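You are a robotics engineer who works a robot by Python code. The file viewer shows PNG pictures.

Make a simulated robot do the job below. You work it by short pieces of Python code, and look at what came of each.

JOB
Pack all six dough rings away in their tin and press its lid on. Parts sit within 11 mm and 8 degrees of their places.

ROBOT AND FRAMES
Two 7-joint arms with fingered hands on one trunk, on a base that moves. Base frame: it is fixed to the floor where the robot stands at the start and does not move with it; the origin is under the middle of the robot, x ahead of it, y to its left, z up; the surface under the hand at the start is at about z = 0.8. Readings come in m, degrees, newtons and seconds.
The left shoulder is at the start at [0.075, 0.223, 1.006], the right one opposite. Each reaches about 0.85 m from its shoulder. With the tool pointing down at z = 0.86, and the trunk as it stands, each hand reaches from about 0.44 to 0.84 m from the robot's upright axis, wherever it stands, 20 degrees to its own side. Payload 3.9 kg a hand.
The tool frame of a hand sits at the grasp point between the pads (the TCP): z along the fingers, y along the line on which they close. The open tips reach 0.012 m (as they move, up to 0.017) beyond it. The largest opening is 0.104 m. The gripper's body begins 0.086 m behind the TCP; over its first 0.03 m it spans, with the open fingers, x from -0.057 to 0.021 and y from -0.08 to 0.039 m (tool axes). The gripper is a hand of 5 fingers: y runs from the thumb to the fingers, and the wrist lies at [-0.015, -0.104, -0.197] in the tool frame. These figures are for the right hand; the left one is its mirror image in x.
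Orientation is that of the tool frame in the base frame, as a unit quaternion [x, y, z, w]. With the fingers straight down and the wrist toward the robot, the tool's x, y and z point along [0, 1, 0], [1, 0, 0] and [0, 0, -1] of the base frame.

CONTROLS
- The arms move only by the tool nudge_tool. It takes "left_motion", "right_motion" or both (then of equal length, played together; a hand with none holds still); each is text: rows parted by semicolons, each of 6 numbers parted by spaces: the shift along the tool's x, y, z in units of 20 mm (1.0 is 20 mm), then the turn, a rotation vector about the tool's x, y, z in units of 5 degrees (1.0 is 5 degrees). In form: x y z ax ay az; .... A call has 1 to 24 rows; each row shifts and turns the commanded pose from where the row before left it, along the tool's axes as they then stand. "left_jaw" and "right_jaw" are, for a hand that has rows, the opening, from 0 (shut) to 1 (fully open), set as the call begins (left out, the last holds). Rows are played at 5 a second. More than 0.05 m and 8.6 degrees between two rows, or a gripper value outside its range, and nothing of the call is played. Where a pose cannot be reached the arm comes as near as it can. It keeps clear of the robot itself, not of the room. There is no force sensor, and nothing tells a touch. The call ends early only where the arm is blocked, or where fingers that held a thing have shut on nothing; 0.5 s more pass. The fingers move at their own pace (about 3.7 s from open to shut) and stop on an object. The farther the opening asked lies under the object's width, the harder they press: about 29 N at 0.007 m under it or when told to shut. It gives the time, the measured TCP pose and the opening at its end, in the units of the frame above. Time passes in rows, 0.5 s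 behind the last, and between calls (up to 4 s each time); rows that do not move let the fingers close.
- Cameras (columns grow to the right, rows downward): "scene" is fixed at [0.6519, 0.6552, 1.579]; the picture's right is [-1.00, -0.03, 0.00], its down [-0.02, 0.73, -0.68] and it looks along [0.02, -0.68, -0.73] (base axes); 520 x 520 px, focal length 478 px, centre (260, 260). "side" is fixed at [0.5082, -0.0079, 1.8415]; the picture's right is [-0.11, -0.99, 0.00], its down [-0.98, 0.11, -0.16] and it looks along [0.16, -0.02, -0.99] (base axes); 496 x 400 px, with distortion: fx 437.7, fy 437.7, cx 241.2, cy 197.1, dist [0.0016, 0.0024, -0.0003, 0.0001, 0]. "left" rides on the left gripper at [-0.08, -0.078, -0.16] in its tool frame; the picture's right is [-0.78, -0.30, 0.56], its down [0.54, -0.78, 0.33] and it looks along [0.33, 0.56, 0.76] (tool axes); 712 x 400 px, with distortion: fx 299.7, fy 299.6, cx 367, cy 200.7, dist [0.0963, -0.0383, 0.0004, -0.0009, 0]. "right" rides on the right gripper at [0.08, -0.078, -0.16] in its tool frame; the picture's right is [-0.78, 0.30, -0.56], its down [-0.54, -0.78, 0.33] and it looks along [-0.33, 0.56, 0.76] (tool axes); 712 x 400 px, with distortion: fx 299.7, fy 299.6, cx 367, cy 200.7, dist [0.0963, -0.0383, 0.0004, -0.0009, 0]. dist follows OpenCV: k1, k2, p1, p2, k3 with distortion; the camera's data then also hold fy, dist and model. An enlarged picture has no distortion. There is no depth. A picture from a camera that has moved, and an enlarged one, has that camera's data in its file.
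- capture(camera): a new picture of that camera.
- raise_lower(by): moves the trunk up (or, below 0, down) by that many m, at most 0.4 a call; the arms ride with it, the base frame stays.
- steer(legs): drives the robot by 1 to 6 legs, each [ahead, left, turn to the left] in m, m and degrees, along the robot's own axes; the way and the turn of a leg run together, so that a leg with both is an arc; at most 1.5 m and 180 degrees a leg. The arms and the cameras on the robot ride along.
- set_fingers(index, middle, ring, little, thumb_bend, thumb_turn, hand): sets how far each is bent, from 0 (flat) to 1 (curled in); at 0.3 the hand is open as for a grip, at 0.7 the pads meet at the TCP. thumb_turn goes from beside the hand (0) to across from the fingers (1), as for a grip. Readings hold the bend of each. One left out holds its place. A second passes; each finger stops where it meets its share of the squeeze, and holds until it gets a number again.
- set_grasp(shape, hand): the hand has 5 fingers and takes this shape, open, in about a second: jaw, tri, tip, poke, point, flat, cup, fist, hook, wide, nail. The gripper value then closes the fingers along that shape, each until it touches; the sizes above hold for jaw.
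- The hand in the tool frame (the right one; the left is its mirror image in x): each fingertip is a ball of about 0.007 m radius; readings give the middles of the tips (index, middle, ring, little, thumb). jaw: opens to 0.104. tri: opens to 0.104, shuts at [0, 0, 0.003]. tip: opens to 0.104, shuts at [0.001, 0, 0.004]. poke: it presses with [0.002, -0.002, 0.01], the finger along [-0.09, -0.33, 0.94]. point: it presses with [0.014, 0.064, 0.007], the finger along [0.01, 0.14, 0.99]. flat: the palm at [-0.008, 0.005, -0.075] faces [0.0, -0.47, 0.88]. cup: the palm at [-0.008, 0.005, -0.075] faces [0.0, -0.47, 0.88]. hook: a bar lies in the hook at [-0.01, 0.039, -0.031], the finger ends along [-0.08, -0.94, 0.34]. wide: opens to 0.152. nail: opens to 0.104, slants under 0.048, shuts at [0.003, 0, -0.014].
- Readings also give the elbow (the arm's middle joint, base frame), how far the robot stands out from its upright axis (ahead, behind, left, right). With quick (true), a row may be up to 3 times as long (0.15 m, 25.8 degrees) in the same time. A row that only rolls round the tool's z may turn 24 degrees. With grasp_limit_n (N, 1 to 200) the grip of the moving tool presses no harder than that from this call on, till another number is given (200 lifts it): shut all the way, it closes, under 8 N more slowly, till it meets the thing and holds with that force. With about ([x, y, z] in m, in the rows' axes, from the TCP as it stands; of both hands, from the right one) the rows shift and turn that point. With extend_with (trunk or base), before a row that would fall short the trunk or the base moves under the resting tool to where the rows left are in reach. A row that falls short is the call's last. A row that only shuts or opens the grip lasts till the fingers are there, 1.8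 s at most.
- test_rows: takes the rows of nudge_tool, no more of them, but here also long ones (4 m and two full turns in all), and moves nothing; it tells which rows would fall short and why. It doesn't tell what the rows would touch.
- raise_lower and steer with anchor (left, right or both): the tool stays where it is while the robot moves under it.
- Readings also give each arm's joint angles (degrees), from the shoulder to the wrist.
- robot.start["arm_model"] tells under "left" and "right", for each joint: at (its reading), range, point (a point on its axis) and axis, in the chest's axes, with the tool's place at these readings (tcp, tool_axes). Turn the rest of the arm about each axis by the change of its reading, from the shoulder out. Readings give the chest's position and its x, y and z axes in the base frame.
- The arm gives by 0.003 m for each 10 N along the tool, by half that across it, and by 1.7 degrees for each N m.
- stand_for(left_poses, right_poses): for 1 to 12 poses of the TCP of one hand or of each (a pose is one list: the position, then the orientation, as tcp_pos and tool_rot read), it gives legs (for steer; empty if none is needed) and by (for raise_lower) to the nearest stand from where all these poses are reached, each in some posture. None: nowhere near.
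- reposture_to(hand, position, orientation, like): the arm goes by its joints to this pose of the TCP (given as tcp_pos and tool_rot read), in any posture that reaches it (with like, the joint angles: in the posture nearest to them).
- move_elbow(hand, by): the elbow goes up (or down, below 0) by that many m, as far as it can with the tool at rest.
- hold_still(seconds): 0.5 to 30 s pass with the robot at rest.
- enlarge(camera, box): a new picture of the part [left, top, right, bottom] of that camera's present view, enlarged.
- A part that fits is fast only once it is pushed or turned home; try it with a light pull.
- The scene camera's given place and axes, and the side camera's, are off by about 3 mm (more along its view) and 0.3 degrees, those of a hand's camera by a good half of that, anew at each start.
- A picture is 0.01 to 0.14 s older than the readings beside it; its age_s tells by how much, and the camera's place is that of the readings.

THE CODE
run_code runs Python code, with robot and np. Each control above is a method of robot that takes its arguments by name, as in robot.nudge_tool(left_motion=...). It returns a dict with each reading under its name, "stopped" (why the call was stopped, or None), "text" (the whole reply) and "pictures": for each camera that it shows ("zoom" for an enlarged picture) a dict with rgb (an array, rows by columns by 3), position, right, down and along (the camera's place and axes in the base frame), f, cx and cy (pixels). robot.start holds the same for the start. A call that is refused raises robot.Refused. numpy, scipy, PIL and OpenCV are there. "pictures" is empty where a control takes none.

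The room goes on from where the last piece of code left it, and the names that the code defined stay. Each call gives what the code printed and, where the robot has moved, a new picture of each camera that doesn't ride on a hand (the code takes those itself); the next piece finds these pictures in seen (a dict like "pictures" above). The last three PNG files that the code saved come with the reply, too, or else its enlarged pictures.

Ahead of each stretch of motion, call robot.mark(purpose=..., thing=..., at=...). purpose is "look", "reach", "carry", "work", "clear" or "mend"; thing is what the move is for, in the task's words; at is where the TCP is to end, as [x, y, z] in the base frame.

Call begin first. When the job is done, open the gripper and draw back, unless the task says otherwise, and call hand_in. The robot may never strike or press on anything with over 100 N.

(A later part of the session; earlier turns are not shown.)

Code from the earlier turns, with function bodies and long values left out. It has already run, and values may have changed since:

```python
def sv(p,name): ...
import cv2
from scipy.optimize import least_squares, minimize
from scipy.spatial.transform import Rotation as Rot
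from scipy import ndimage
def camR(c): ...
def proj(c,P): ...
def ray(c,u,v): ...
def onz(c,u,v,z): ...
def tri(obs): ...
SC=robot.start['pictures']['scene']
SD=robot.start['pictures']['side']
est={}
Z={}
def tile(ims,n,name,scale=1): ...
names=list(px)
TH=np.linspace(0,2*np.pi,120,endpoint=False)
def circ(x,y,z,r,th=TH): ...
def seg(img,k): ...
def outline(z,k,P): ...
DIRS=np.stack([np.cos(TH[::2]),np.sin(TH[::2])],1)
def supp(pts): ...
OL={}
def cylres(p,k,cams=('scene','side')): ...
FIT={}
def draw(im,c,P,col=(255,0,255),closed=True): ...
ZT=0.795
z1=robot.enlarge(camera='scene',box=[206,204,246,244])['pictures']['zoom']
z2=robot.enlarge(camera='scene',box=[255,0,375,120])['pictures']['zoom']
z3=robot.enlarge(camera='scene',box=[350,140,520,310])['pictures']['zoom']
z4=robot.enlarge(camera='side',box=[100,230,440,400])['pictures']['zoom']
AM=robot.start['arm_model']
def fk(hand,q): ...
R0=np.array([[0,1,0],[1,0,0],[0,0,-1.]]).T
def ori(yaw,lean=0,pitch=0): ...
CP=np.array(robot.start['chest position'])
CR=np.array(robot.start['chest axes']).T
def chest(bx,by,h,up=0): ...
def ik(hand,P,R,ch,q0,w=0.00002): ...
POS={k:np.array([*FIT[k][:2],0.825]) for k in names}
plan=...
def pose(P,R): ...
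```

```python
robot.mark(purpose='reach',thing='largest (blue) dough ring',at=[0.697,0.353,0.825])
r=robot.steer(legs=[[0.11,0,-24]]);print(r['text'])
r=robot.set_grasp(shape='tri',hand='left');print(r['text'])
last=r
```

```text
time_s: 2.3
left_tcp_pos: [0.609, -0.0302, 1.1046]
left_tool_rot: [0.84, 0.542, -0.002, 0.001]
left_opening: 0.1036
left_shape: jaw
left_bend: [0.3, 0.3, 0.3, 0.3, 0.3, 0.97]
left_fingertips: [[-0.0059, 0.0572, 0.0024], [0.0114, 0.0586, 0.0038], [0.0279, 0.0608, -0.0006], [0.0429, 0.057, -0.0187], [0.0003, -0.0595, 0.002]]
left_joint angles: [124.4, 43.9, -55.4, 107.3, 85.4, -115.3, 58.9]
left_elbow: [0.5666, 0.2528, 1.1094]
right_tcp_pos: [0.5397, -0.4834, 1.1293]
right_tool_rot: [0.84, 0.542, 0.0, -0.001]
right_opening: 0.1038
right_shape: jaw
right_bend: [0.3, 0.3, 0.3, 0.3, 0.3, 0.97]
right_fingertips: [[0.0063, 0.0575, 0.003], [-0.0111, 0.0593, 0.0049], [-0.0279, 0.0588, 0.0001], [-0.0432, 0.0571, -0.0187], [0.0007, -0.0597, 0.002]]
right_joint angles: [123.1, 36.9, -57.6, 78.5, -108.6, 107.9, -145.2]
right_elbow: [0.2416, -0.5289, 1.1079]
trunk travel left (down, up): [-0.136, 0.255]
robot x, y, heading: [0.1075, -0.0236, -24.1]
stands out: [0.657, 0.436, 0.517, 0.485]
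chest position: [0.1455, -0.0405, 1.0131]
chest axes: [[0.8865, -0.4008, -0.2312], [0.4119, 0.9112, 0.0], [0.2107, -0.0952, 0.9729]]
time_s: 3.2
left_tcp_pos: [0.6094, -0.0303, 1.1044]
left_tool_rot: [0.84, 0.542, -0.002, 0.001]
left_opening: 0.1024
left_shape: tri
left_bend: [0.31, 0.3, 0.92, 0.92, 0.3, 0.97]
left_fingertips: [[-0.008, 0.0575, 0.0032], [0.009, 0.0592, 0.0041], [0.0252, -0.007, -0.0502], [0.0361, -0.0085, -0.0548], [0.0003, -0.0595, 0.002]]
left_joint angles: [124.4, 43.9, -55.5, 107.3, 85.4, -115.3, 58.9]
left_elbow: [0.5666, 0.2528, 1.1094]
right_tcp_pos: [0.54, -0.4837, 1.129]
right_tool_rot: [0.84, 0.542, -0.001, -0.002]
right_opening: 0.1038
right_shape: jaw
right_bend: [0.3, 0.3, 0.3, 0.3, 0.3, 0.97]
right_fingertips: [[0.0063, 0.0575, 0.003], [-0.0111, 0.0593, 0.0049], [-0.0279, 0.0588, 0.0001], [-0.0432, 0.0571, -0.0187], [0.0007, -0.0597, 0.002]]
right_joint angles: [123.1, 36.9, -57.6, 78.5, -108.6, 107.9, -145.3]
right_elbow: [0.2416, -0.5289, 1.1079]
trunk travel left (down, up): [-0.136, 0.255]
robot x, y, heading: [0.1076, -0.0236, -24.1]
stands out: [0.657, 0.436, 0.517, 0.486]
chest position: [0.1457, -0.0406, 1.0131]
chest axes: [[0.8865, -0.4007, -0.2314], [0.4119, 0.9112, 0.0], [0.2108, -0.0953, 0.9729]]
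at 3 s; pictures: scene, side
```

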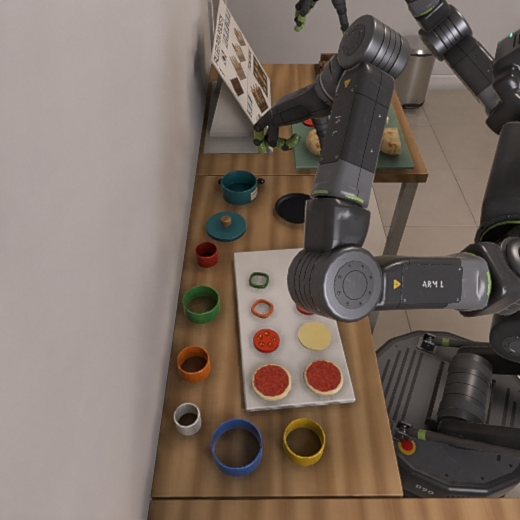

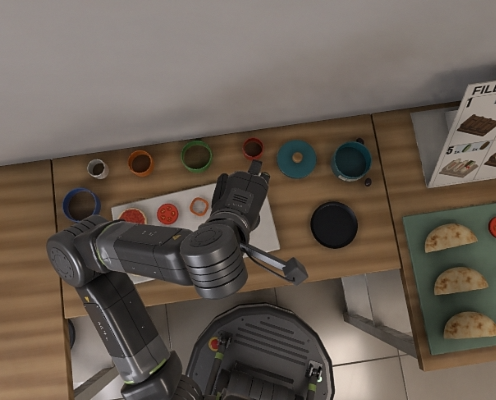

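```python
SIZE={'scene':(520,520),'side':(496,400),'left':(712,400),'right':(712,400)}
def cap(c): return robot.capture(camera=c)['pictures'][c]
def zoomat(cam,P,half,full=None):
    c=full or {'scene':SC,'side':SD}.get(cam) or cap(cam)
    u,v=proj(c,P)[0];d=(np.array(P)-c['position'])@c['along'];W,H=SIZE[cam]
    hv=max(half*c['f']/d,H/12);hu=hv*W/H
    hu=min(hu,W/2);hv=min(hv,H/2)
    u=np.clip(u,hu,W-hu);v=np.clip(v,hv,H-hv)
    return robot.enlarge(camera=cam,box=[int(round(u-hu)),int(round(v-hv)),int(round(u+hu)),int(round(v+hv))])['pictures']['zoom']
L0=cap('left');RC=cap('right')
Z['tin','side']=zoomat('side',est['tin'],0.07)
Z['tin','right']=zoomat('right',est['tin'],0.09,RC)
Z['tin','left0']=zoomat('left',est['tin'],0.08,L0)
Z['lid','left0']=zoomat('left',est['lid'],0.07,L0)
zh=robot.enlarge(camera='side',box=[170,150,340,310])['pictures']['zoom']
zs=robot.enlarge(camera='scene',box=[240,40,360,160])['pictures']['zoom']
tile([L0['rgb'],RC['rgb'],Z['tin','left0']['rgb'],Z['tin','right']['rgb']],2,'a.png')
tile([zh['rgb'],zs['rgb'],Z['tin','side']['rgb']],3,'b.png')
print(L0['position'],proj(zh,L0['position']))
```

```text
[ 0.5076 -0.0716  1.2662] [[334.10764867 279.92082916]]
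at 3 s; pictures: a.png, b.png
```

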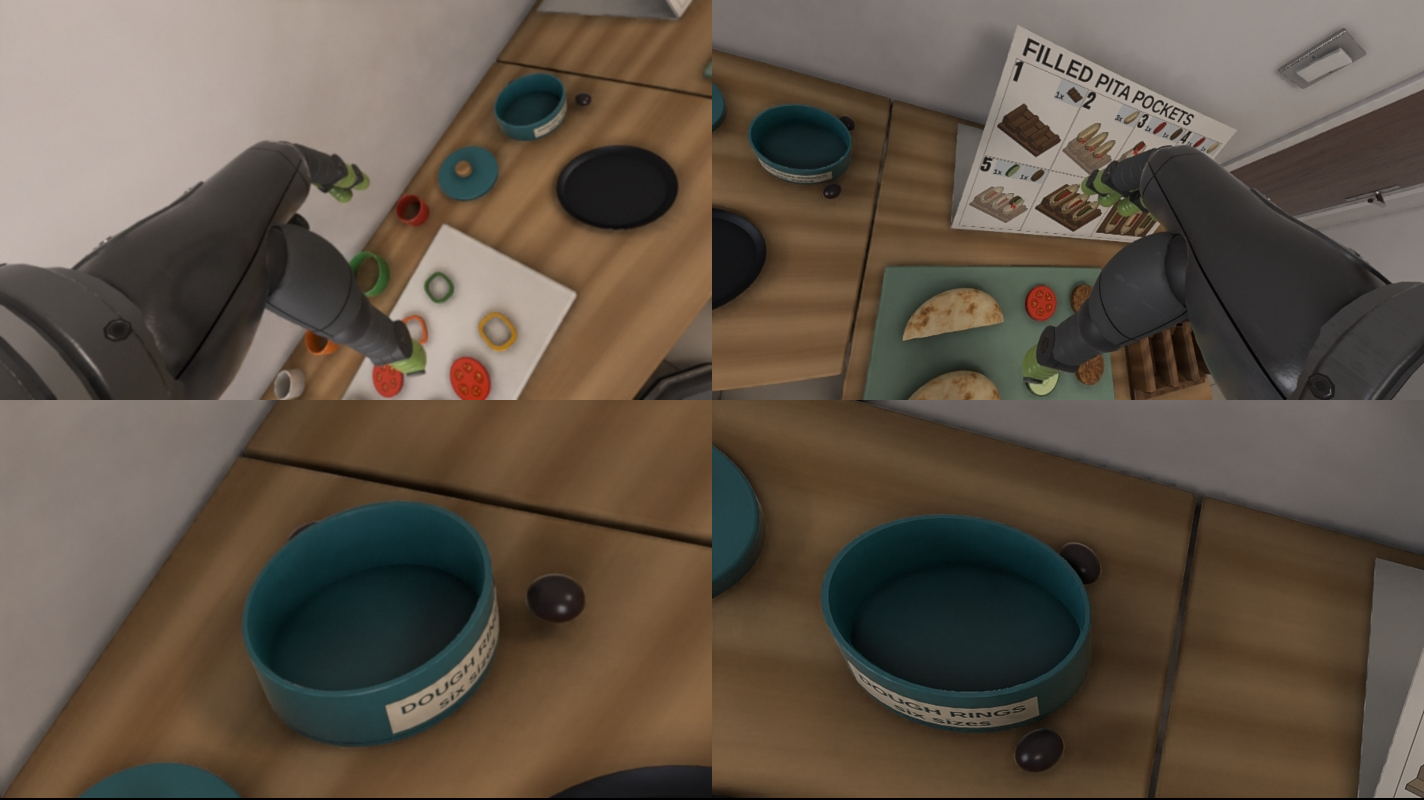

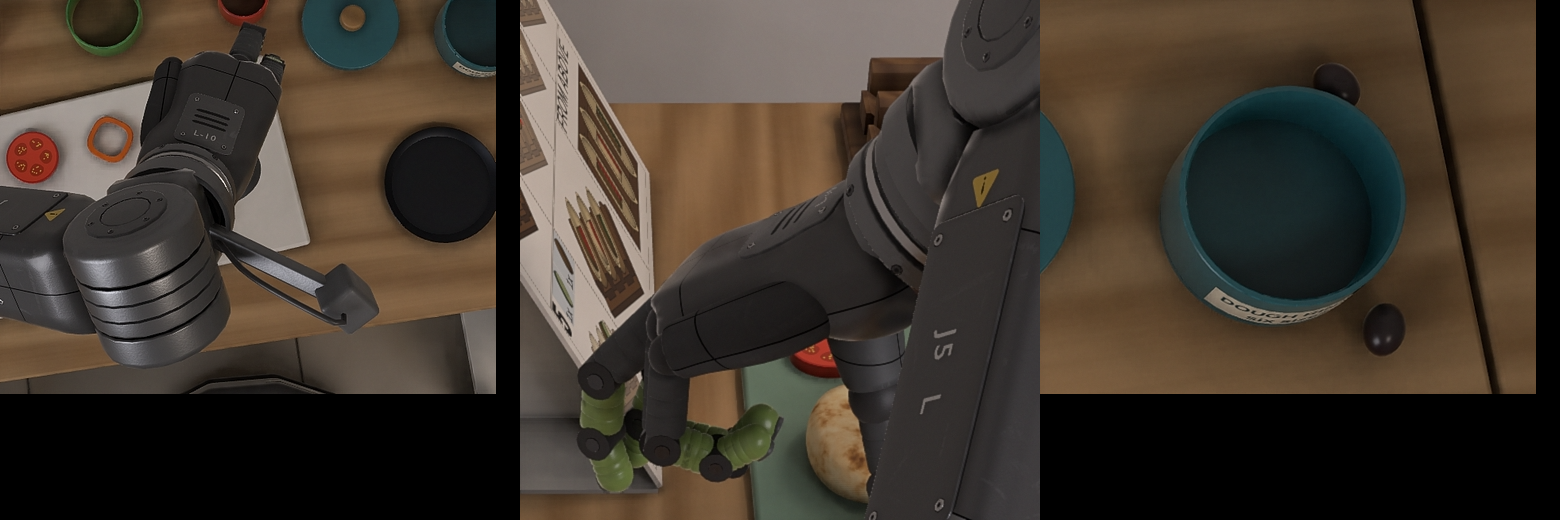

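```python
from scipy.spatial.transform import Slerp
def cur(r=None):
    r=r or last
    return np.array(r['left_tcp_pos'],float),Rot.from_quat(r['left_tool_rot']).as_matrix()
def yawof(R): return np.degrees(np.arctan2(R[1,1],R[0,1]))
def rows_from(poses,start):
    p,R=start;out=[]
    for P,Q in poses:
        d=R.T@(np.array(P)-p)/0.02;w=np.degrees(Rot.from_matrix(R.T@Q).as_rotvec())/5
        out.append(' '.join('%.4f'%v for v in(*d,*w)));p,R=np.array(P),Q
    return '; '.join(out)
def path(wps,Rend,start=None,step=0.04,blend=0.03,n=None,rot=(0.0,1.0)):
    # polyline with rounded corners, eased speed, orientation turned on the way
    p0,Rs=start or cur();W=[p0]+[np.array(w,float) for w in wps];pts=[W[0]]
    for i in range(1,len(W)-1):
        a,b,c=W[i-1],W[i],W[i+1];la,lc=np.linalg.norm(a-b),np.linalg.norm(c-b)
        A=b+(a-b)*min(blend/la,0.5);C=b+(c-b)*min(blend/lc,0.5)
        for t in np.linspace(0,1,12):pts.append((1-t)**2*A+2*t*(1-t)*b+t*t*C)
    pts.append(W[-1]);pts=np.array(pts);s=np.r_[0,np.cumsum(np.linalg.norm(np.diff(pts,axis=0),axis=1)+1e-9)]
    ang=np.degrees(Rot.from_matrix(Rs.T@Rend).magnitude())/(rot[1]-rot[0])
    n=n or int(min(24,max(2,np.ceil(1.36*s[-1]/step),np.ceil(1.36*ang/7.5))))
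    t=np.arange(1,n+1)/n;a=0.26
    u=np.where(t<a,t*t/(2*a*(1-a)),np.where(t>1-a,1-(1-t)**2/(2*a*(1-a)),(t-a/2)/(1-a)))
    sl=Slerp([0,1],Rot.from_matrix([Rs,Rend]))
    poses=[(np.array([np.interp(x*s[-1],s,pts[:,j]) for j in range(3)]),sl(float(np.clip((x-rot[0])/(rot[1]-rot[0]),0,1))).as_matrix()) for x in u]
    return rows_from(poses,(p0,Rs))
def show(r):
    p,R=cur(r);print('t',r['time_s'],'stopped',r['stopped'],'pos',p,'yaw %.1f'%yawof(R),'zaxis',R[:,2].round(4),'open',r['left_opening'],'q',r['left_joint angles'],'elbow',r['left_elbow'],'chest',r['chest position']);print('  tips',np.array(r['left_fingertips'])[[0,1,4]].tolist(),r['left_bend'])
def go(rows,jaw=None,**kw):
    global last
    if jaw is not None: kw['left_jaw']=float(jaw)
    last=robot.nudge_tool(left_motion=rows,**kw);show(last);return last
P=np.array([*FIT['blue'][:2],0.87])
rows=path([P+[0,0,0.06],P],ori(35))
print(len(rows.split(';')));print(robot.test_rows(left_motion=rows)['text'])
T=np.array([0.7294,-0.2979,0.85])
seq=[(P,ori(35)),(P-[0,0,.045],ori(35)),(P+[0,0,.04],ori(35)),(T+[0,0,.06],ori(-5)),(T,ori(-5)),(T+[0,0,.06],ori(-5)),(POS['green']+[0,0,.07],ori(58)),(POS['green'],ori(58)),(POS['green']+[0,0,.07],ori(58)),(T+[0,0,.06],ori(-5)),(POS['yellow'],ori(25)),(T+[0,0,.06],ori(-5)),(POS['orange'],ori(55)),(T+[0,0,.06],ori(-5)),(POS['red'],ori(50)),(T+[0,0,.06],ori(-5)),(POS['white'],ori(55))]
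print(robot.test_rows(left_motion=rows_from(seq[:11],cur()))['text'])
```

```text
17
every row is in reach
left fingertips at the last pose, as now bent (base frame): [[0.749, 0.38, 0.87], [0.74, 0.394, 0.869], [0.676, 0.369, 0.923], [0.669, 0.377, 0.928], [0.649, 0.319, 0.871]]
every row is in reach
left fingertips at the last pose, as now bent (base frame): [[0.646, 0.358, 0.824], [0.639, 0.374, 0.823], [0.572, 0.36, 0.877], [0.566, 0.37, 0.882], [0.536, 0.316, 0.825]]
at 3 s; pictures: scene, side
```

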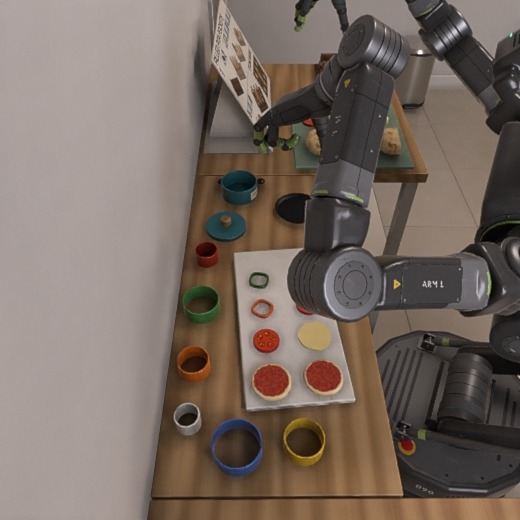

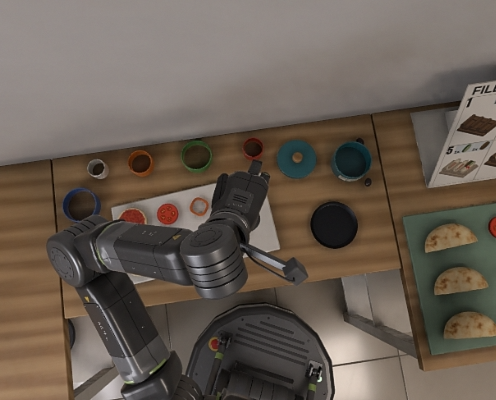

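```python
for k in('red','white'): Z[k,'left0']=zoomat('left',est[k],0.06,L0)
HP={'left0':cur()}
robot.mark(purpose='reach',thing='largest (blue) dough ring',at=[0.697,0.353,0.825])
r=go(rows,jaw=0.94)
L1=cap('left');HP['left1']=cur()
for k in('blue','white','orange'): Z[k,'left1']=zoomat('left',est[k]-[0,0,.015],0.055,L1)
zs=zoomat('scene',est['blue']+[0,0,.02],0.08)
tile([L1['rgb'],Z['blue','left1']['rgb'],Z['white','left1']['rgb'],Z['orange','left1']['rgb']],2,'a.png');sv(zs,'b.png')
```

```text
t 7.7 stopped None pos [0.6977 0.3517 0.8737] yaw 35.0 zaxis [-2.7e-03 -8.0e-04 -1.0e+00] open 0.0954 q [114.8, 102.9, -86.7, 115.3, 59.0, -91.0, 67.4] elbow [0.3561, 0.4672, 0.9946] chest [0.1451, -0.0377, 1.0148]
  tips [[-0.009, 0.0556, 0.0042], [0.0095, 0.0551, 0.0044], [0.0005, -0.0569, 0.0015]] [0.33, 0.33, 0.95, 0.96, 0.33, 0.97]
at 8 s; pictures: scene, side, a.png, b.png
```

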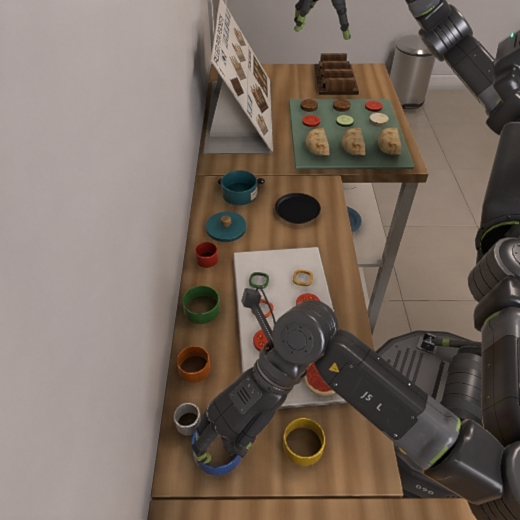

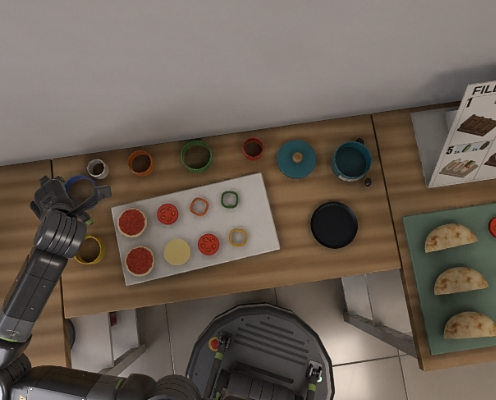

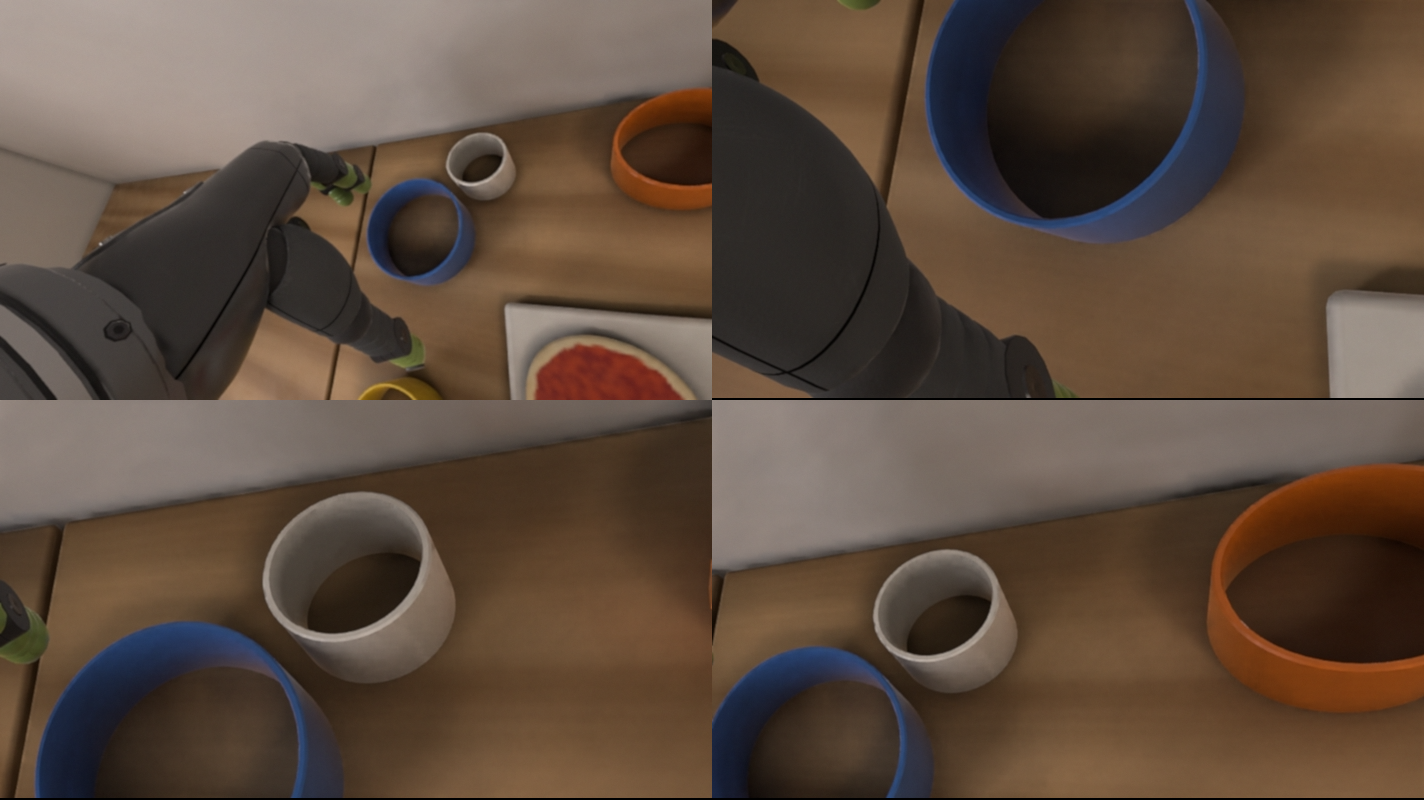

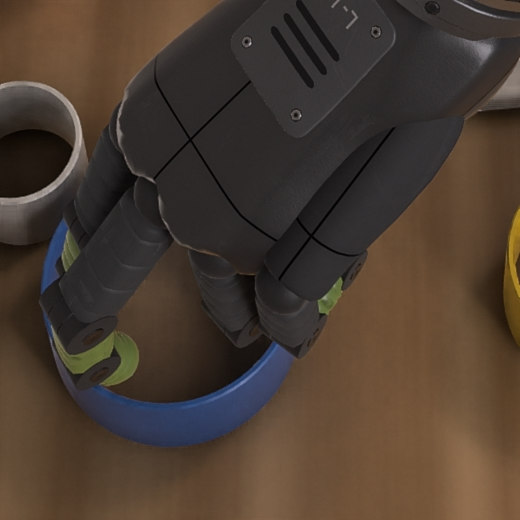

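```python
def info(z): return {a:b for a,b in z.items() if a!='rgb'}
print(info(Z['blue','left1']),info(L1),proj(L1,est['blue']-[0,0,.015]),est['blue'])
Z['blue','left1']=zoomat('left',est['blue']-[0,0,.015],0.055,L1);print(info(Z['blue','left1']))
def img(z): return np.ascontiguousarray(z['rgb'].astype(np.uint8)).copy()
ims=[]
for k,c in[('blue','left1'),('white','left1'),('orange','left1'),('tin','left0'),('tin','right'),('red','left0')]:
    im=img(Z[k,c]);p=FIT[k]
    draw(im,Z[k,c],circ(p[0],p[1],p[3],p[2]));draw(im,Z[k,c],circ(p[0],p[1],p[4],p[2]),(0,255,255));ims.append(im)
tile(ims,2,'a.png')
```

```text
{'position': array([0.6795, 0.242 , 1.033 ]), 'right': array([ 0.2012, -0.8072, -0.5548]), 'down': array([-0.9434, -0.0071, -0.3316]), 'along': array([ 0.2638,  0.5902, -0.763 ]), 'f': 893.7, 'cx': 213.7, 'cy': -6.7, 'age_s': 0.043} {'position': array([0.6795, 0.242 , 1.033 ]), 'right': array([ 0.2012, -0.8072, -0.5548]), 'down': array([-0.9434, -0.0071, -0.3316]), 'along': array([ 0.2638,  0.5902, -0.763 ]), 'f': 299.7, 'cx': 367.0, 'cy': 200.7, 'fy': 299.6, 'dist': array([ 0.0963, -0.0383,  0.0004, -0.0009,  0.    ]), 'model': 'radial', 'age_s': 0.043} [[416.67437394 271.17480175]] [0.69812763 0.35273445 0.82156049]
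{'position': array([0.6795, 0.242 , 1.033 ]), 'right': array([ 0.2012, -0.8072, -0.5548]), 'down': array([-0.9434, -0.0071, -0.3316]), 'along': array([ 0.2638,  0.5902, -0.763 ]), 'f': 893.7, 'cx': 213.7, 'cy': -6.7, 'age_s': 0.043}
at 8 s; pictures: a.png
```

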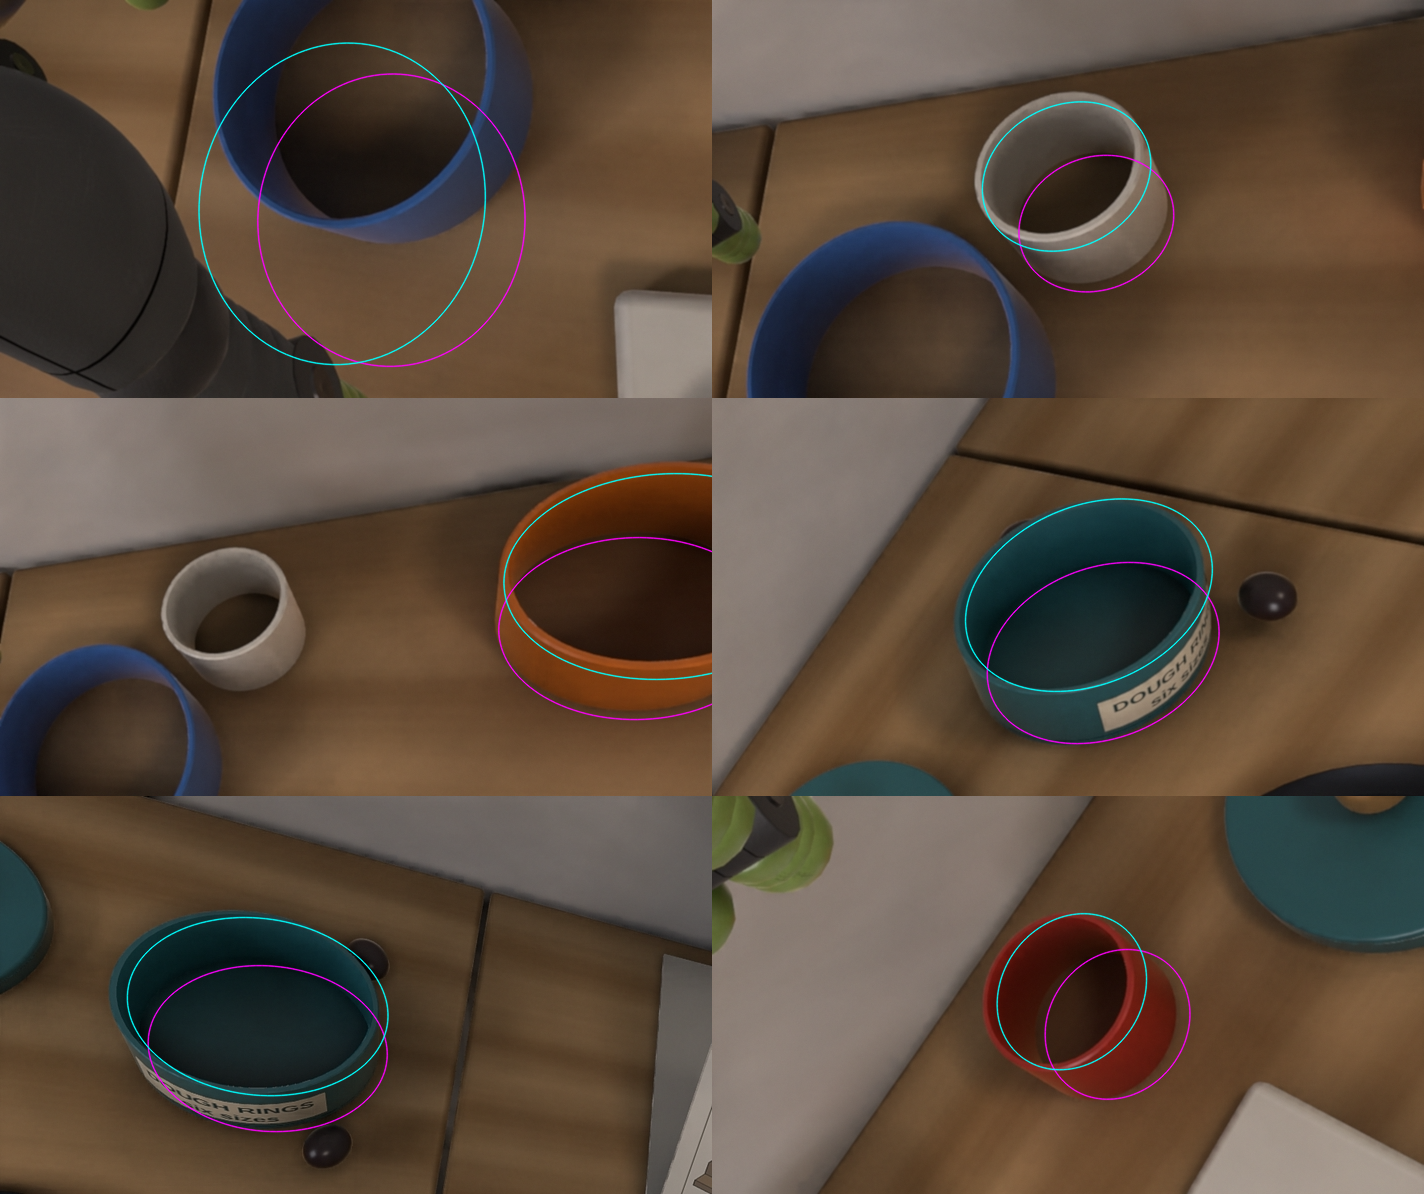

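```python
from scipy.spatial import ConvexHull
def seg(img,k):
    im=cv2.GaussianBlur(img.astype(np.uint8),(0,0),0.8)
    hsv=cv2.cvtColor(im,cv2.COLOR_RGB2HSV).astype(int);h,s,v=hsv[...,0],hsv[...,1],hsv[...,2]
    r,g,b=[im[...,i].astype(float) for i in range(3)]
    if k=='blue': m=(b>r*1.05)&(b>g*1.22)&(s>50)
    if k=='green': m=(g>r*1.2)&(g>b*1.2)&(h>48)
    if k in('tin','lid'): m=(g>r*1.15)&(b>r*1.15)&(h>80)&(h<102)
    if k=='red': m=(r>g*2.2)&((h<7)|(h>170))
    if k=='orange': m=(s>178)&(h<16)&(h>6)&(v>60)
    if k=='yellow': m=(s>175)&(h>16)&(h<30)&(v>60)
    if k=='white': m=(s<85)&(v>70)
    return m
def cyl_pts(p,r,H,th,top):
    # p: x,y,z of top centre, tilt ax, ay
    R=Rot.from_rotvec([p[3],p[4],0]).as_matrix()
    L=np.stack([r*np.cos(th),r*np.sin(th),-H*(1-top)+0*th],1)
    return L@R.T+np.array(p[:3])
def edge_model(c,p,r,H,wall=None,parts=('top','bot','side','hole')):
    # rows: theta, top(0..1), inner flag ; plus image normals pointing out of the material
    T=proj(c,cyl_pts(p,r,H,TH,1));B=proj(c,cyl_pts(p,r,H,TH,0));n=len(TH)
    hv=ConvexHull(np.vstack([T,B])).vertices;E=[];N=[]
    def nrm(C):
        t=np.roll(C,-1,0)-np.roll(C,1,0);m=np.stack([t[:,1],-t[:,0]],1);m/=np.linalg.norm(m,axis=1)[:,None]
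        return m*np.sign(((C-C.mean(0))*m).sum(1))[:,None]
    nT,nB=nrm(T),nrm(B)
    for j,i in enumerate(hv):
        if i<n and 'top' in parts:E.append((TH[i],1,0));N.append(nT[i])
        if i>=n and 'bot' in parts:E.append((TH[i-n],0,0));N.append(nB[i-n])
        if 'side' in parts and (i<n)!=(hv[j-1]<n):
            for f in np.linspace(.1,.9,max(2,int(H/0.003))):E.append((TH[i%n],f,0));N.append(nT[i%n])
    if wall and 'hole' in parts:
        Ti=proj(c,cyl_pts(p,r-wall,H,TH,1));Bi=proj(c,cyl_pts(p,r-wall,H,TH,0))
        for C,D,top in((Ti,Bi,1),(Bi,Ti,0)):
            m=nrm(C)
            for i in range(n):
                if cv2.pointPolygonTest(D.astype(np.float32),tuple(map(float,C[i])),True)>3:E.append((TH[i],top,1));N.append(-m[i])
    return np.array(E),np.array(N)
def epts(p,r,H,wall,E): return cyl_pts(p,r-E[:,2]*(wall or 0),H,E[:,0],E[:,1])
def find_edges(c,k,p,r,H,wall=None,rng=12,parts=('top','bot','side','hole')):
    E,N=edge_model(c,p,r,H,wall,parts);U=proj(c,epts(p,r,H,wall,E))
    if ('m',k) not in c: c['m',k]=seg(c['rgb'],k).astype(float)
    if 'lab' not in c: c['lab']=cv2.GaussianBlur(cv2.cvtColor(c['rgb'].astype(np.float32)/255,cv2.COLOR_RGB2Lab),(0,0),0.8)
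    s=np.arange(-rng-5,rng+5.01,0.5);X=U[:,None,:]+s[None,:,None]*N[:,None,:]-0.5
    M=ndimage.map_coordinates(c['m',k],[X[...,1],X[...,0]],order=1,mode='nearest')
    Lb=np.stack([ndimage.map_coordinates(c['lab'][...,j],[X[...,1],X[...,0]],order=1,mode='nearest') for j in range(3)],-1)
    G=np.zeros(M.shape);G[:,2:-2]=np.linalg.norm(Lb[:,4:]-Lb[:,:-4],axis=-1)
    S=ndimage.correlate1d(M,np.r_[np.ones(7),0,-np.ones(7)]/7,axis=1,mode='nearest')-0.004*np.abs(s)[None]
    S[:,:10]=0;S[:,-10:]=0;keep=[];Q=[];Hh,Ww=M.shape[0],0
    for i in range(len(E)):
        j=S[i].argmax()
        if S[i,j]<0.6 or not(3<U[i,0]<c['rgb'].shape[1]-3 and 3<U[i,1]<c['rgb'].shape[0]-3):continue
        j=j-4+G[i,j-4:j+5].argmax();w=G[i,j-2:j+3]**2;d=(w*s[j-2:j+3]).sum()/w.sum()
        keep.append(i);Q.append(U[i]+d*N[i])
    return E[keep],N[keep],np.array(Q).reshape(-1,2)
def eres(c,p,r,H,wall,ed):
    E,N,Q=ed
    if not len(E): return np.zeros(0)
    return ((proj(c,epts(p,r,H,wall,E))-Q)*N).sum(1)
DIM={k:[FIT[k][2],0.032,0.002] for k in names};DIM['tin']=[0.044,0.0423,None];DIM['lid']=[0.0474,0.0105,None]
def fit(cams,k,p0,free=(0,1,2),rngs=(25,10,4,3),parts=('top','bot','side','hole'),verbose=True):
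    p=np.array(list(p0)+[0]*(5-len(p0)),float);free=list(free);r,H,w=DIM[k]
    for g in rngs:
        eds=[find_edges(c,k,p,r,H,w,g,parts) for c in cams]
        def f(x):
            q=p.copy();q[free]=x;return np.concatenate([eres(c,q,r,H,w,e) for c,e in zip(cams,eds)])
        s=least_squares(f,p[free],loss='cauchy',f_scale=max(0.6,g/5),x_scale=np.array([.001,.001,.001,.02,.02])[free]);p[free]=s.x
    if verbose: print(k,p[:3].round(4),'tilt',np.degrees(p[3:]).round(1),'n',[len(e[0]) for e in eds],'med',np.median(np.abs(s.fun)).round(2))
    return p,eds
def over(c,items,eds=()):
    im=img(c)
    for k,p in items:
        p=list(p)+[0]*(5-len(p));r,H,w=DIM[k]
        draw(im,c,cyl_pts(p,r,H,TH,1),(0,255,255));draw(im,c,cyl_pts(p,r,H,TH,0))
    for e in eds:
        for q in e[2]: cv2.circle(im,(int(q[0]),int(q[1])),1,(255,255,0),-1)
    return im
Z['blue2','left1']=zoomat('left',[0.73,0.353,0.81],0.06,L1);del Z['blue','left1']
Z['blue2','scene']=zs
OBS={};ims=[]
for (k,cn),c in Z.items():
    kk=k.rstrip('2');p0=[*FIT[kk][:2],FIT[kk][4]] if k==kk else [0.73,0.353,0.825]
    print(cn,end=' ');p,eds=fit([c],kk,p0,free=(0,1));OBS[k,cn]=eds[0]
    if cn not in('scene','side') or k=='blue2': ims.append(over(c,[(kk,p)],eds))
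tile(ims,3,'a.png',0.8)
```

```text
scene blue [0.6964 0.3532 0.8246] tilt [0. 0.] n [202] med 0.43
side blue [0.6984 0.3531 0.8246] tilt [0. 0.] n [219] med 0.65
scene yellow [0.5884 0.3411 0.8233] tilt [0. 0.] n [233] med 0.45
side yellow [0.5913 0.3415 0.8233] tilt [0. 0.] n [240] med 0.49
scene white [0.7816 0.3087 0.8256] tilt [0. 0.] n [192] med 0.36
side white [0.7828 0.3086 0.8256] tilt [0. 0.] n [201] med 0.48
scene orange [0.7836 0.2044 0.8262] tilt [0. 0.] n [204] med 0.39
side orange [0.785  0.2045 0.8262] tilt [0. 0.] n [236] med 0.33
scene green [0.7841 0.0691 0.8277] tilt [0. 0.] n [157] med 0.1
side green [0.7858 0.0688 0.8277] tilt [0. 0.] n [138] med 0.43
scene red [ 0.7871 -0.0684  0.8282] tilt [0. 0.] n [167] med 0.49
side red [ 0.7895 -0.0681  0.8282] tilt [0. 0.] n [179] med 0.49
scene lid [ 0.7524 -0.1716  0.807 ] tilt [0. 0.] n [121] med 0.61
side lid [ 0.7557 -0.1717  0.807 ] tilt [0. 0.] n [128] med 0.5
scene tin [ 0.7274 -0.2978  0.8392] tilt [0. 0.] n [117] med 0.48
side tin [ 0.7308 -0.2978  0.8392] tilt [0. 0.] n [102] med 0.91
right tin [ 0.7313 -0.2926  0.8392] tilt [0. 0.] n [94] med 1.05
left0 tin [ 0.7324 -0.2969  0.8392] tilt [0. 0.] n [115] med 1.01
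left0 lid [ 0.7585 -0.17    0.807 ] tilt [0. 0.] n [128] med 1.5
left0 red [ 0.7922 -0.0659  0.8282] tilt [0. 0.] n [163] med 0.76
left0 white [0.7871 0.3153 0.8256] tilt [0. 0.] n [159] med 0.33
left1 white [0.7853 0.3106 0.8256] tilt [0. 0.] n [152] med 0.88
left1 orange [0.7875 0.2054 0.8262] tilt [0. 0.] n [150] med 0.73
left1 blue [0.7293 0.356  0.825 ] tilt [0. 0.] n [172] med 0.95
scene blue [0.7274 0.3522 0.825 ] tilt [0. 0.] n [86] med 0.08
at 8 s; pictures: a.png
```

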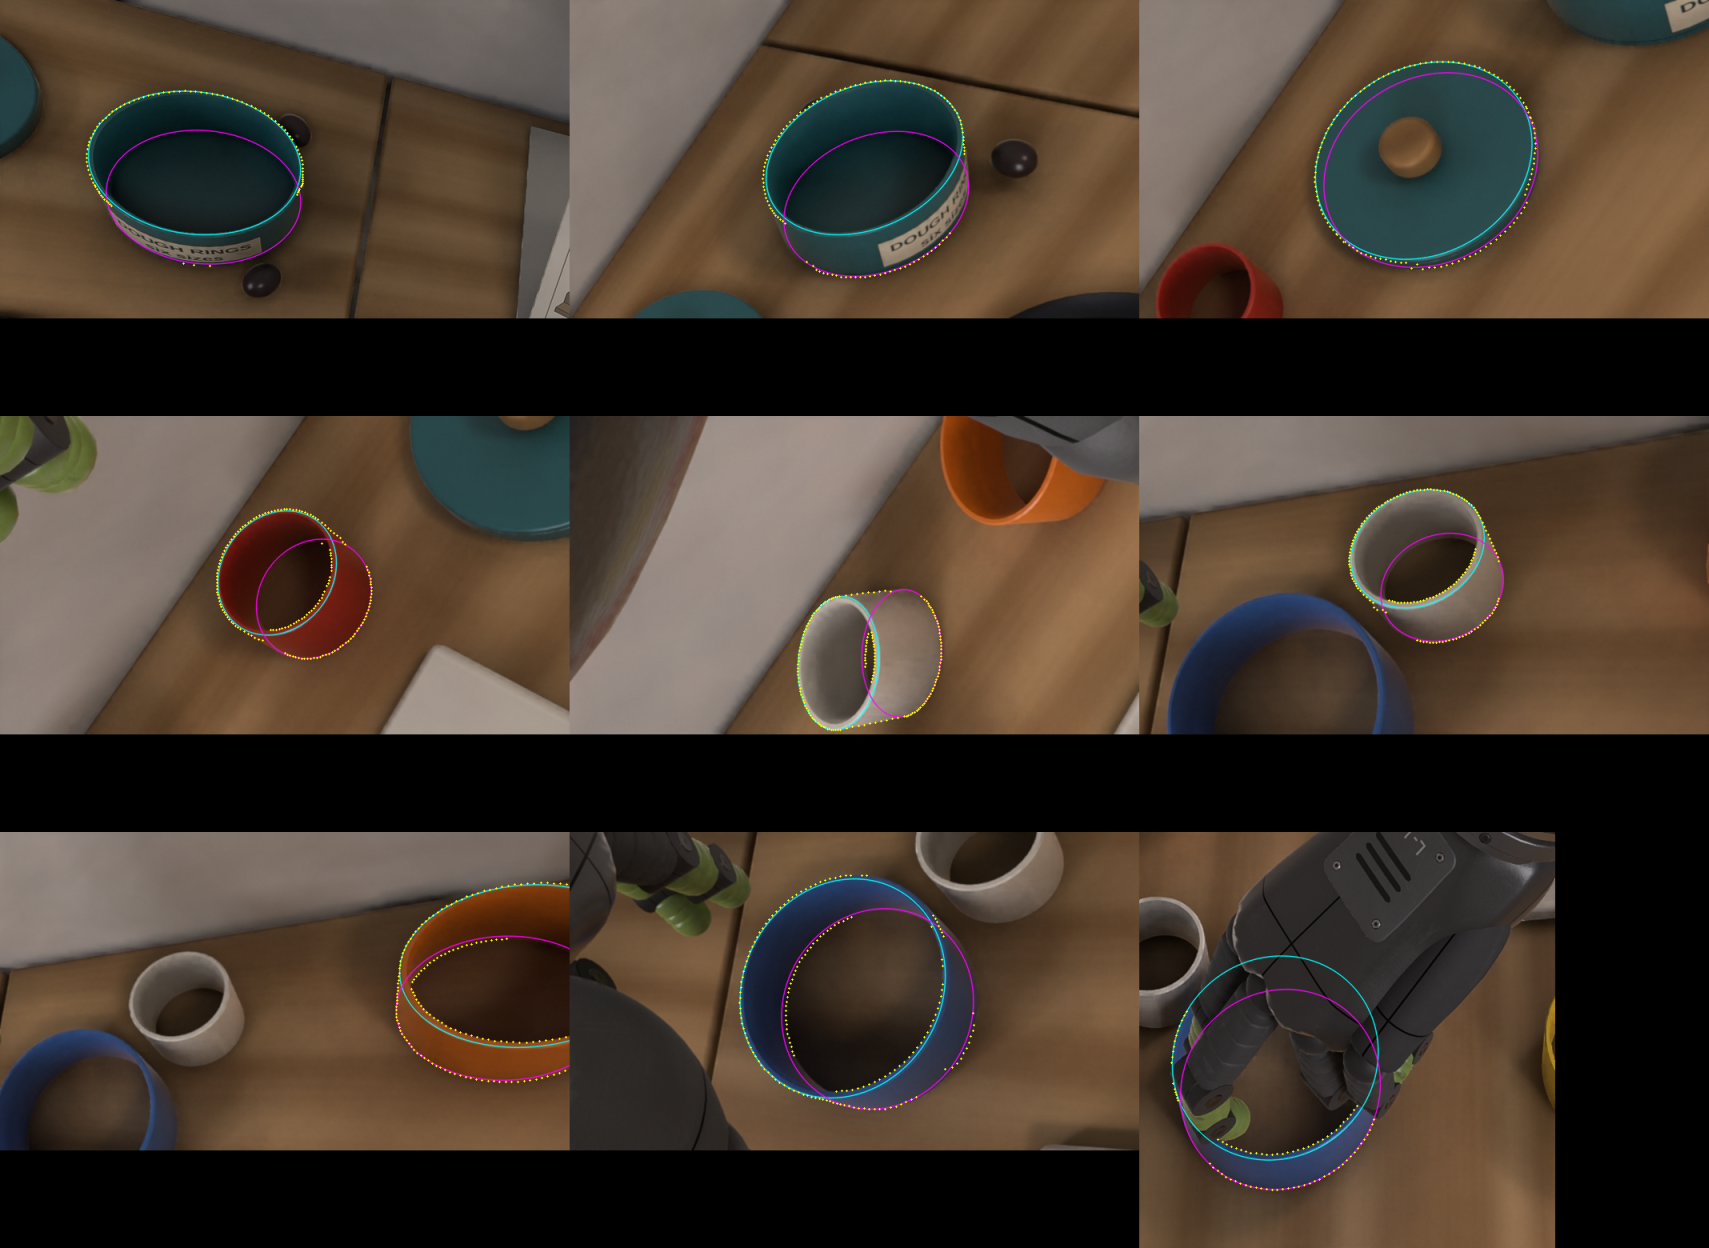

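```python
def corr(c,d):
    # d: shift (camera axes) and small turn (camera axes)
    M=camR(c);o=dict(c);o['position']=np.array(c['position'])+M.T@d[:3]
    M2=Rot.from_rotvec(d[3:]).as_matrix().T@M;o['right'],o['down'],o['along']=M2;return o
rings=['blue','green','yellow','orange','red','white']
def bundle():
    views=sorted({cn for _,cn in OBS});objs=sorted({k for k,_ in OBS});idx={};x0=[];sig=[]
    def add(n,v,s): idx[n]=slice(len(x0),len(x0)+len(v));x0.extend(v);sig.extend(s)
    for c in('scene','side'):add(c,[0]*6,[.002,.002,.004]+[np.radians(.2)]*3)
    for c in('left','right'):add(c,[0]*6,[.0012,.0012,.0025]+[np.radians(.13)]*3)
    for v in views:
        if v.startswith('left'):add(v,[0]*6,[.0006]*3+[np.radians(.1)]*3)
    for k in objs:add(('xy',k),list(XY0[k]),[1,1])
    for k in names:add(('r',k),[DIM[k][0]],[1])
    add('zt',[0.796],[1]);add('H',[0.032,0.0423,0.0105],[1,1,1]);add('w',[0.002],[1])
    x0=np.array(x0,float);sig=np.array(sig)
    def dims(x,kk):
        j={'tin':1,'lid':2}.get(kk,0);return x[idx['r',kk]][0],x[idx['H']][j],(x[idx['w']][0] if j==0 else None)
    def f(x):
        out=[(x-x0)/sig]
        for (k,cn),ed in OBS.items():
            d=x[idx[cn]]+(x[idx['left']] if cn.startswith('left') else 0)
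            r,H,w=dims(x,k.rstrip('234'));e=eres(corr(Z[k,cn],d),[*x[idx['xy',k]],x[idx['zt']][0]+H,0,0],r,H,w,ed)
            out.append(np.sign(e)*np.sqrt(np.log1p((e/0.5)**2))*0.5)
        return np.concatenate(out)
    s=least_squares(f,x0,x_scale=0.001,max_nfev=60);x=s.x;sd=np.sqrt(np.diag(np.linalg.inv(s.jac.T@s.jac)))
    for n,i in idx.items():print(n,(x[i]*1000).round(2),'+-',(sd[i]*1000).round(1))
    return {n:x[i] for n,i in idx.items()},{k:list(dims(x,k)) for k in names}
XY0={k:FIT[k][:2] for k in names};XY0['blue2']=[0.728,0.354]
CAL,D2=bundle()
```

```text
scene [-1.   -0.72  4.41  0.64 -1.33 -1.54] +- [1.1 1.1 1.4 0.3 1.  1.1]
side [-0.54 -2.83 -1.89 -2.67 -1.52  1.11] +- [1.  1.1 1.4 0.8 0.8 1.4]
left [ 0.15  0.46 -0.5   0.45 -0.11  0.5 ] +- [0.9 0.7 1.2 1.3 1.3 1.4]
right [ 0.18 -0.37  1.62  0.32  0.27  0.61] +- [1.  1.  1.4 2.  2.  2.1]
left0 [ 0.56  0.16  0.08 -0.3   0.49 -0.58] +- [0.5 0.5 0.5 1.2 1.3 1.1]
left1 [-0.53 -0.05 -0.11  0.56 -0.55  0.88] +- [0.5 0.5 0.5 1.3 1.3 1.2]
('xy', 'blue') [697.5  353.24] +- [0.9 0.9]
('xy', 'blue2') [728.03 352.2 ] +- [0.9 0.9]
('xy', 'green') [785.19  70.58] +- [1.  0.8]
('xy', 'lid') [ 754.76 -169.12] +- [1.1 0.9]
('xy', 'orange') [784.14 205.68] +- [1.  0.8]
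('xy', 'red') [788.8  -66.09] +- [1.1 0.8]
('xy', 'tin') [ 730.03 -294.82] +- [1.2 1. ]
('xy', 'white') [781.78 309.12] +- [1.  0.9]
('xy', 'yellow') [591.07 341.66] +- [0.8 0.9]
('r', 'blue') [40.03] +- [0.1]
('r', 'yellow') [32.42] +- [0.1]
('r', 'white') [21.01] +- [0.]
('r', 'orange') [28.57] +- [0.1]
('r', 'green') [36.14] +- [0.1]
('r', 'red') [24.71] +- [0.1]
('r', 'lid') [47.65] +- [0.1]
('r', 'tin') [44.45] +- [0.1]
zt [800.76] +- [1.6]
H [30.97 41.01  9.6 ] +- [0.1 0.2 0.1]
w [2.17] +- [0.]
at 8 s; pictures: none, as the robot has not moved
```

```python
DIM.update(D2)
for k,rr in zip(rings,[.040,.0362,.0324,.0286,.0248,.021]):DIM[k][0]=rr
ZT=0.8005
def zc(cam,P,half): return corr(zoomat(cam,P,half),CAL[cam])
def intool(p,r=None):
    P,R=cur(r);return R.T@(np.array(p[:3])-P)
def tipsw(r=None):
    P,R=cur(r);return np.array((r or last)['left_fingertips'])[[0,1,4]]@R.T+P
def drawtips(im,c):
    for t in tipsw():
        u,v=proj(c,t)[0];d=(t-c['position'])@c['along'];cv2.circle(im,(int(u),int(v)),int(0.007*c['f']/d),(255,255,255),1,cv2.LINE_AA)
    return im
G=np.array([0.728,0.3522,0.8285])
robot.mark(purpose='reach',thing='largest (blue) dough ring',at=G.tolist())
r=go(path([G+[0,0,0.034],G],ori(35),step=0.018,blend=0.013))
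a=zc('left',G-[0,0,.01],0.075);b=zc('scene',G,0.08)
p,eds=fit([a,b],'blue',[*G[:2],0.8315]);print(intool(p))
fit([a],'blue',p);fit([b],'blue',p,free=(0,1))
tile([drawtips(over(a,[('blue',p)],eds[:1]),a),drawtips(over(b,[('blue',p)],eds[1:]),b)],2,'a.png')
```

```text
t 9.1 stopped None pos [0.7286 0.3514 0.8268] yaw 35.0 zaxis [-2.7e-03 -8.0e-04 -1.0e+00] open 0.0954 q [109.5, 99.6, -91.6, 110.2, 55.8, -81.8, 71.0] elbow [0.3724, 0.4598, 1.0016] chest [0.1452, -0.0377, 1.0148]
  tips [[-0.009, 0.0556, 0.0042], [0.0095, 0.0551, 0.0044], [0.0005, -0.0569, 0.0015]] [0.33, 0.33, 0.95, 0.96, 0.33, 0.97]
blue [0.7281 0.3519 0.8308] tilt [0. 0.] n [120, 98] med 0.5
[ 7.03089623e-04 -9.08536261e-05 -4.02109304e-03]
blue [0.7292 0.3516 0.8306] tilt [0. 0.] n [120] med 0.07
blue [0.7281 0.3519 0.8308] tilt [0. 0.] n [99] med 0.35
at 9 s; pictures: scene, side, a.png
```

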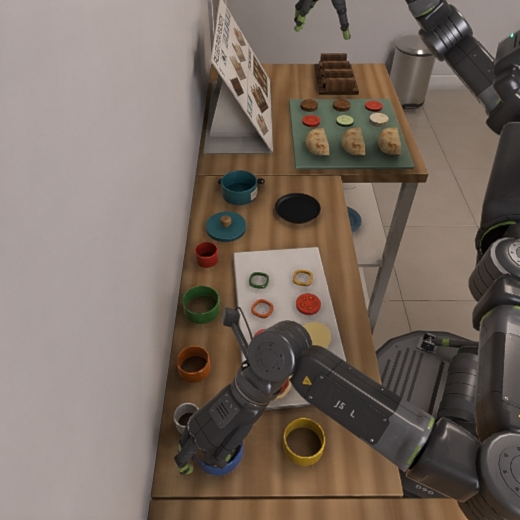

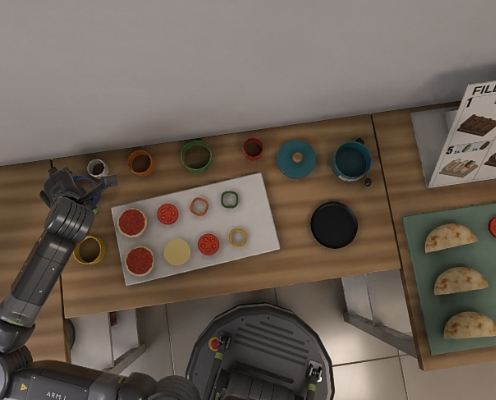

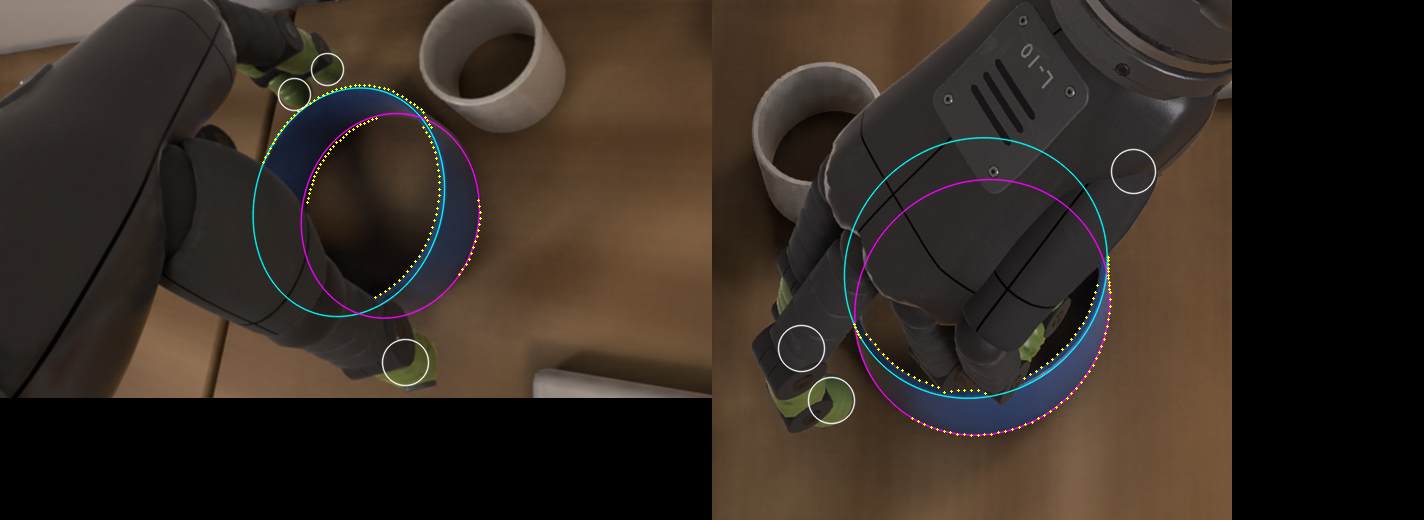

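```python
r=go('0 0 0 0 0 0',jaw=0,grasp_limit_n=8)
a=zc('left',G-[0,0,.01],0.065);b=zc('scene',G,0.07)
p,eds=fit([a,b],'blue',p,free=range(5));print(intool(p))
pa,_=fit([a],'blue',p,free=range(5));print(intool(pa))
tile([drawtips(over(a,[('blue',pa)],eds[:1]),a),drawtips(over(b,[('blue',p)],eds[1:]),b)],2,'a.png')
```

```text
t 11.0 stopped None pos [0.7285 0.3515 0.8269] yaw 35.0 zaxis [-2.7e-03 -8.0e-04 -1.0e+00] open 0.0751 q [109.6, 99.6, -91.6, 110.2, 55.8, -81.8, 71.0] elbow [0.3734, 0.4592, 0.9996] chest [0.1453, -0.0377, 1.0148]
  tips [[-0.009, 0.0437, 0.0038], [0.0091, 0.0452, 0.0033], [-0.0001, -0.0442, 0.0026]] [0.41, 0.41, 0.99, 1.0, 0.41, 0.99]
blue [0.7282 0.3521 0.8311] tilt [0.4 0.1] n [121, 98] med 0.45
[ 6.80566657e-04  9.75931819e-05 -4.24130006e-03]
blue [0.7293 0.3518 0.8311] tilt [ 0.2 -0.1] n [121] med 0.08
[-0.00024927  0.00083031 -0.0041887 ]
at 11 s; pictures: scene, side, a.png
```

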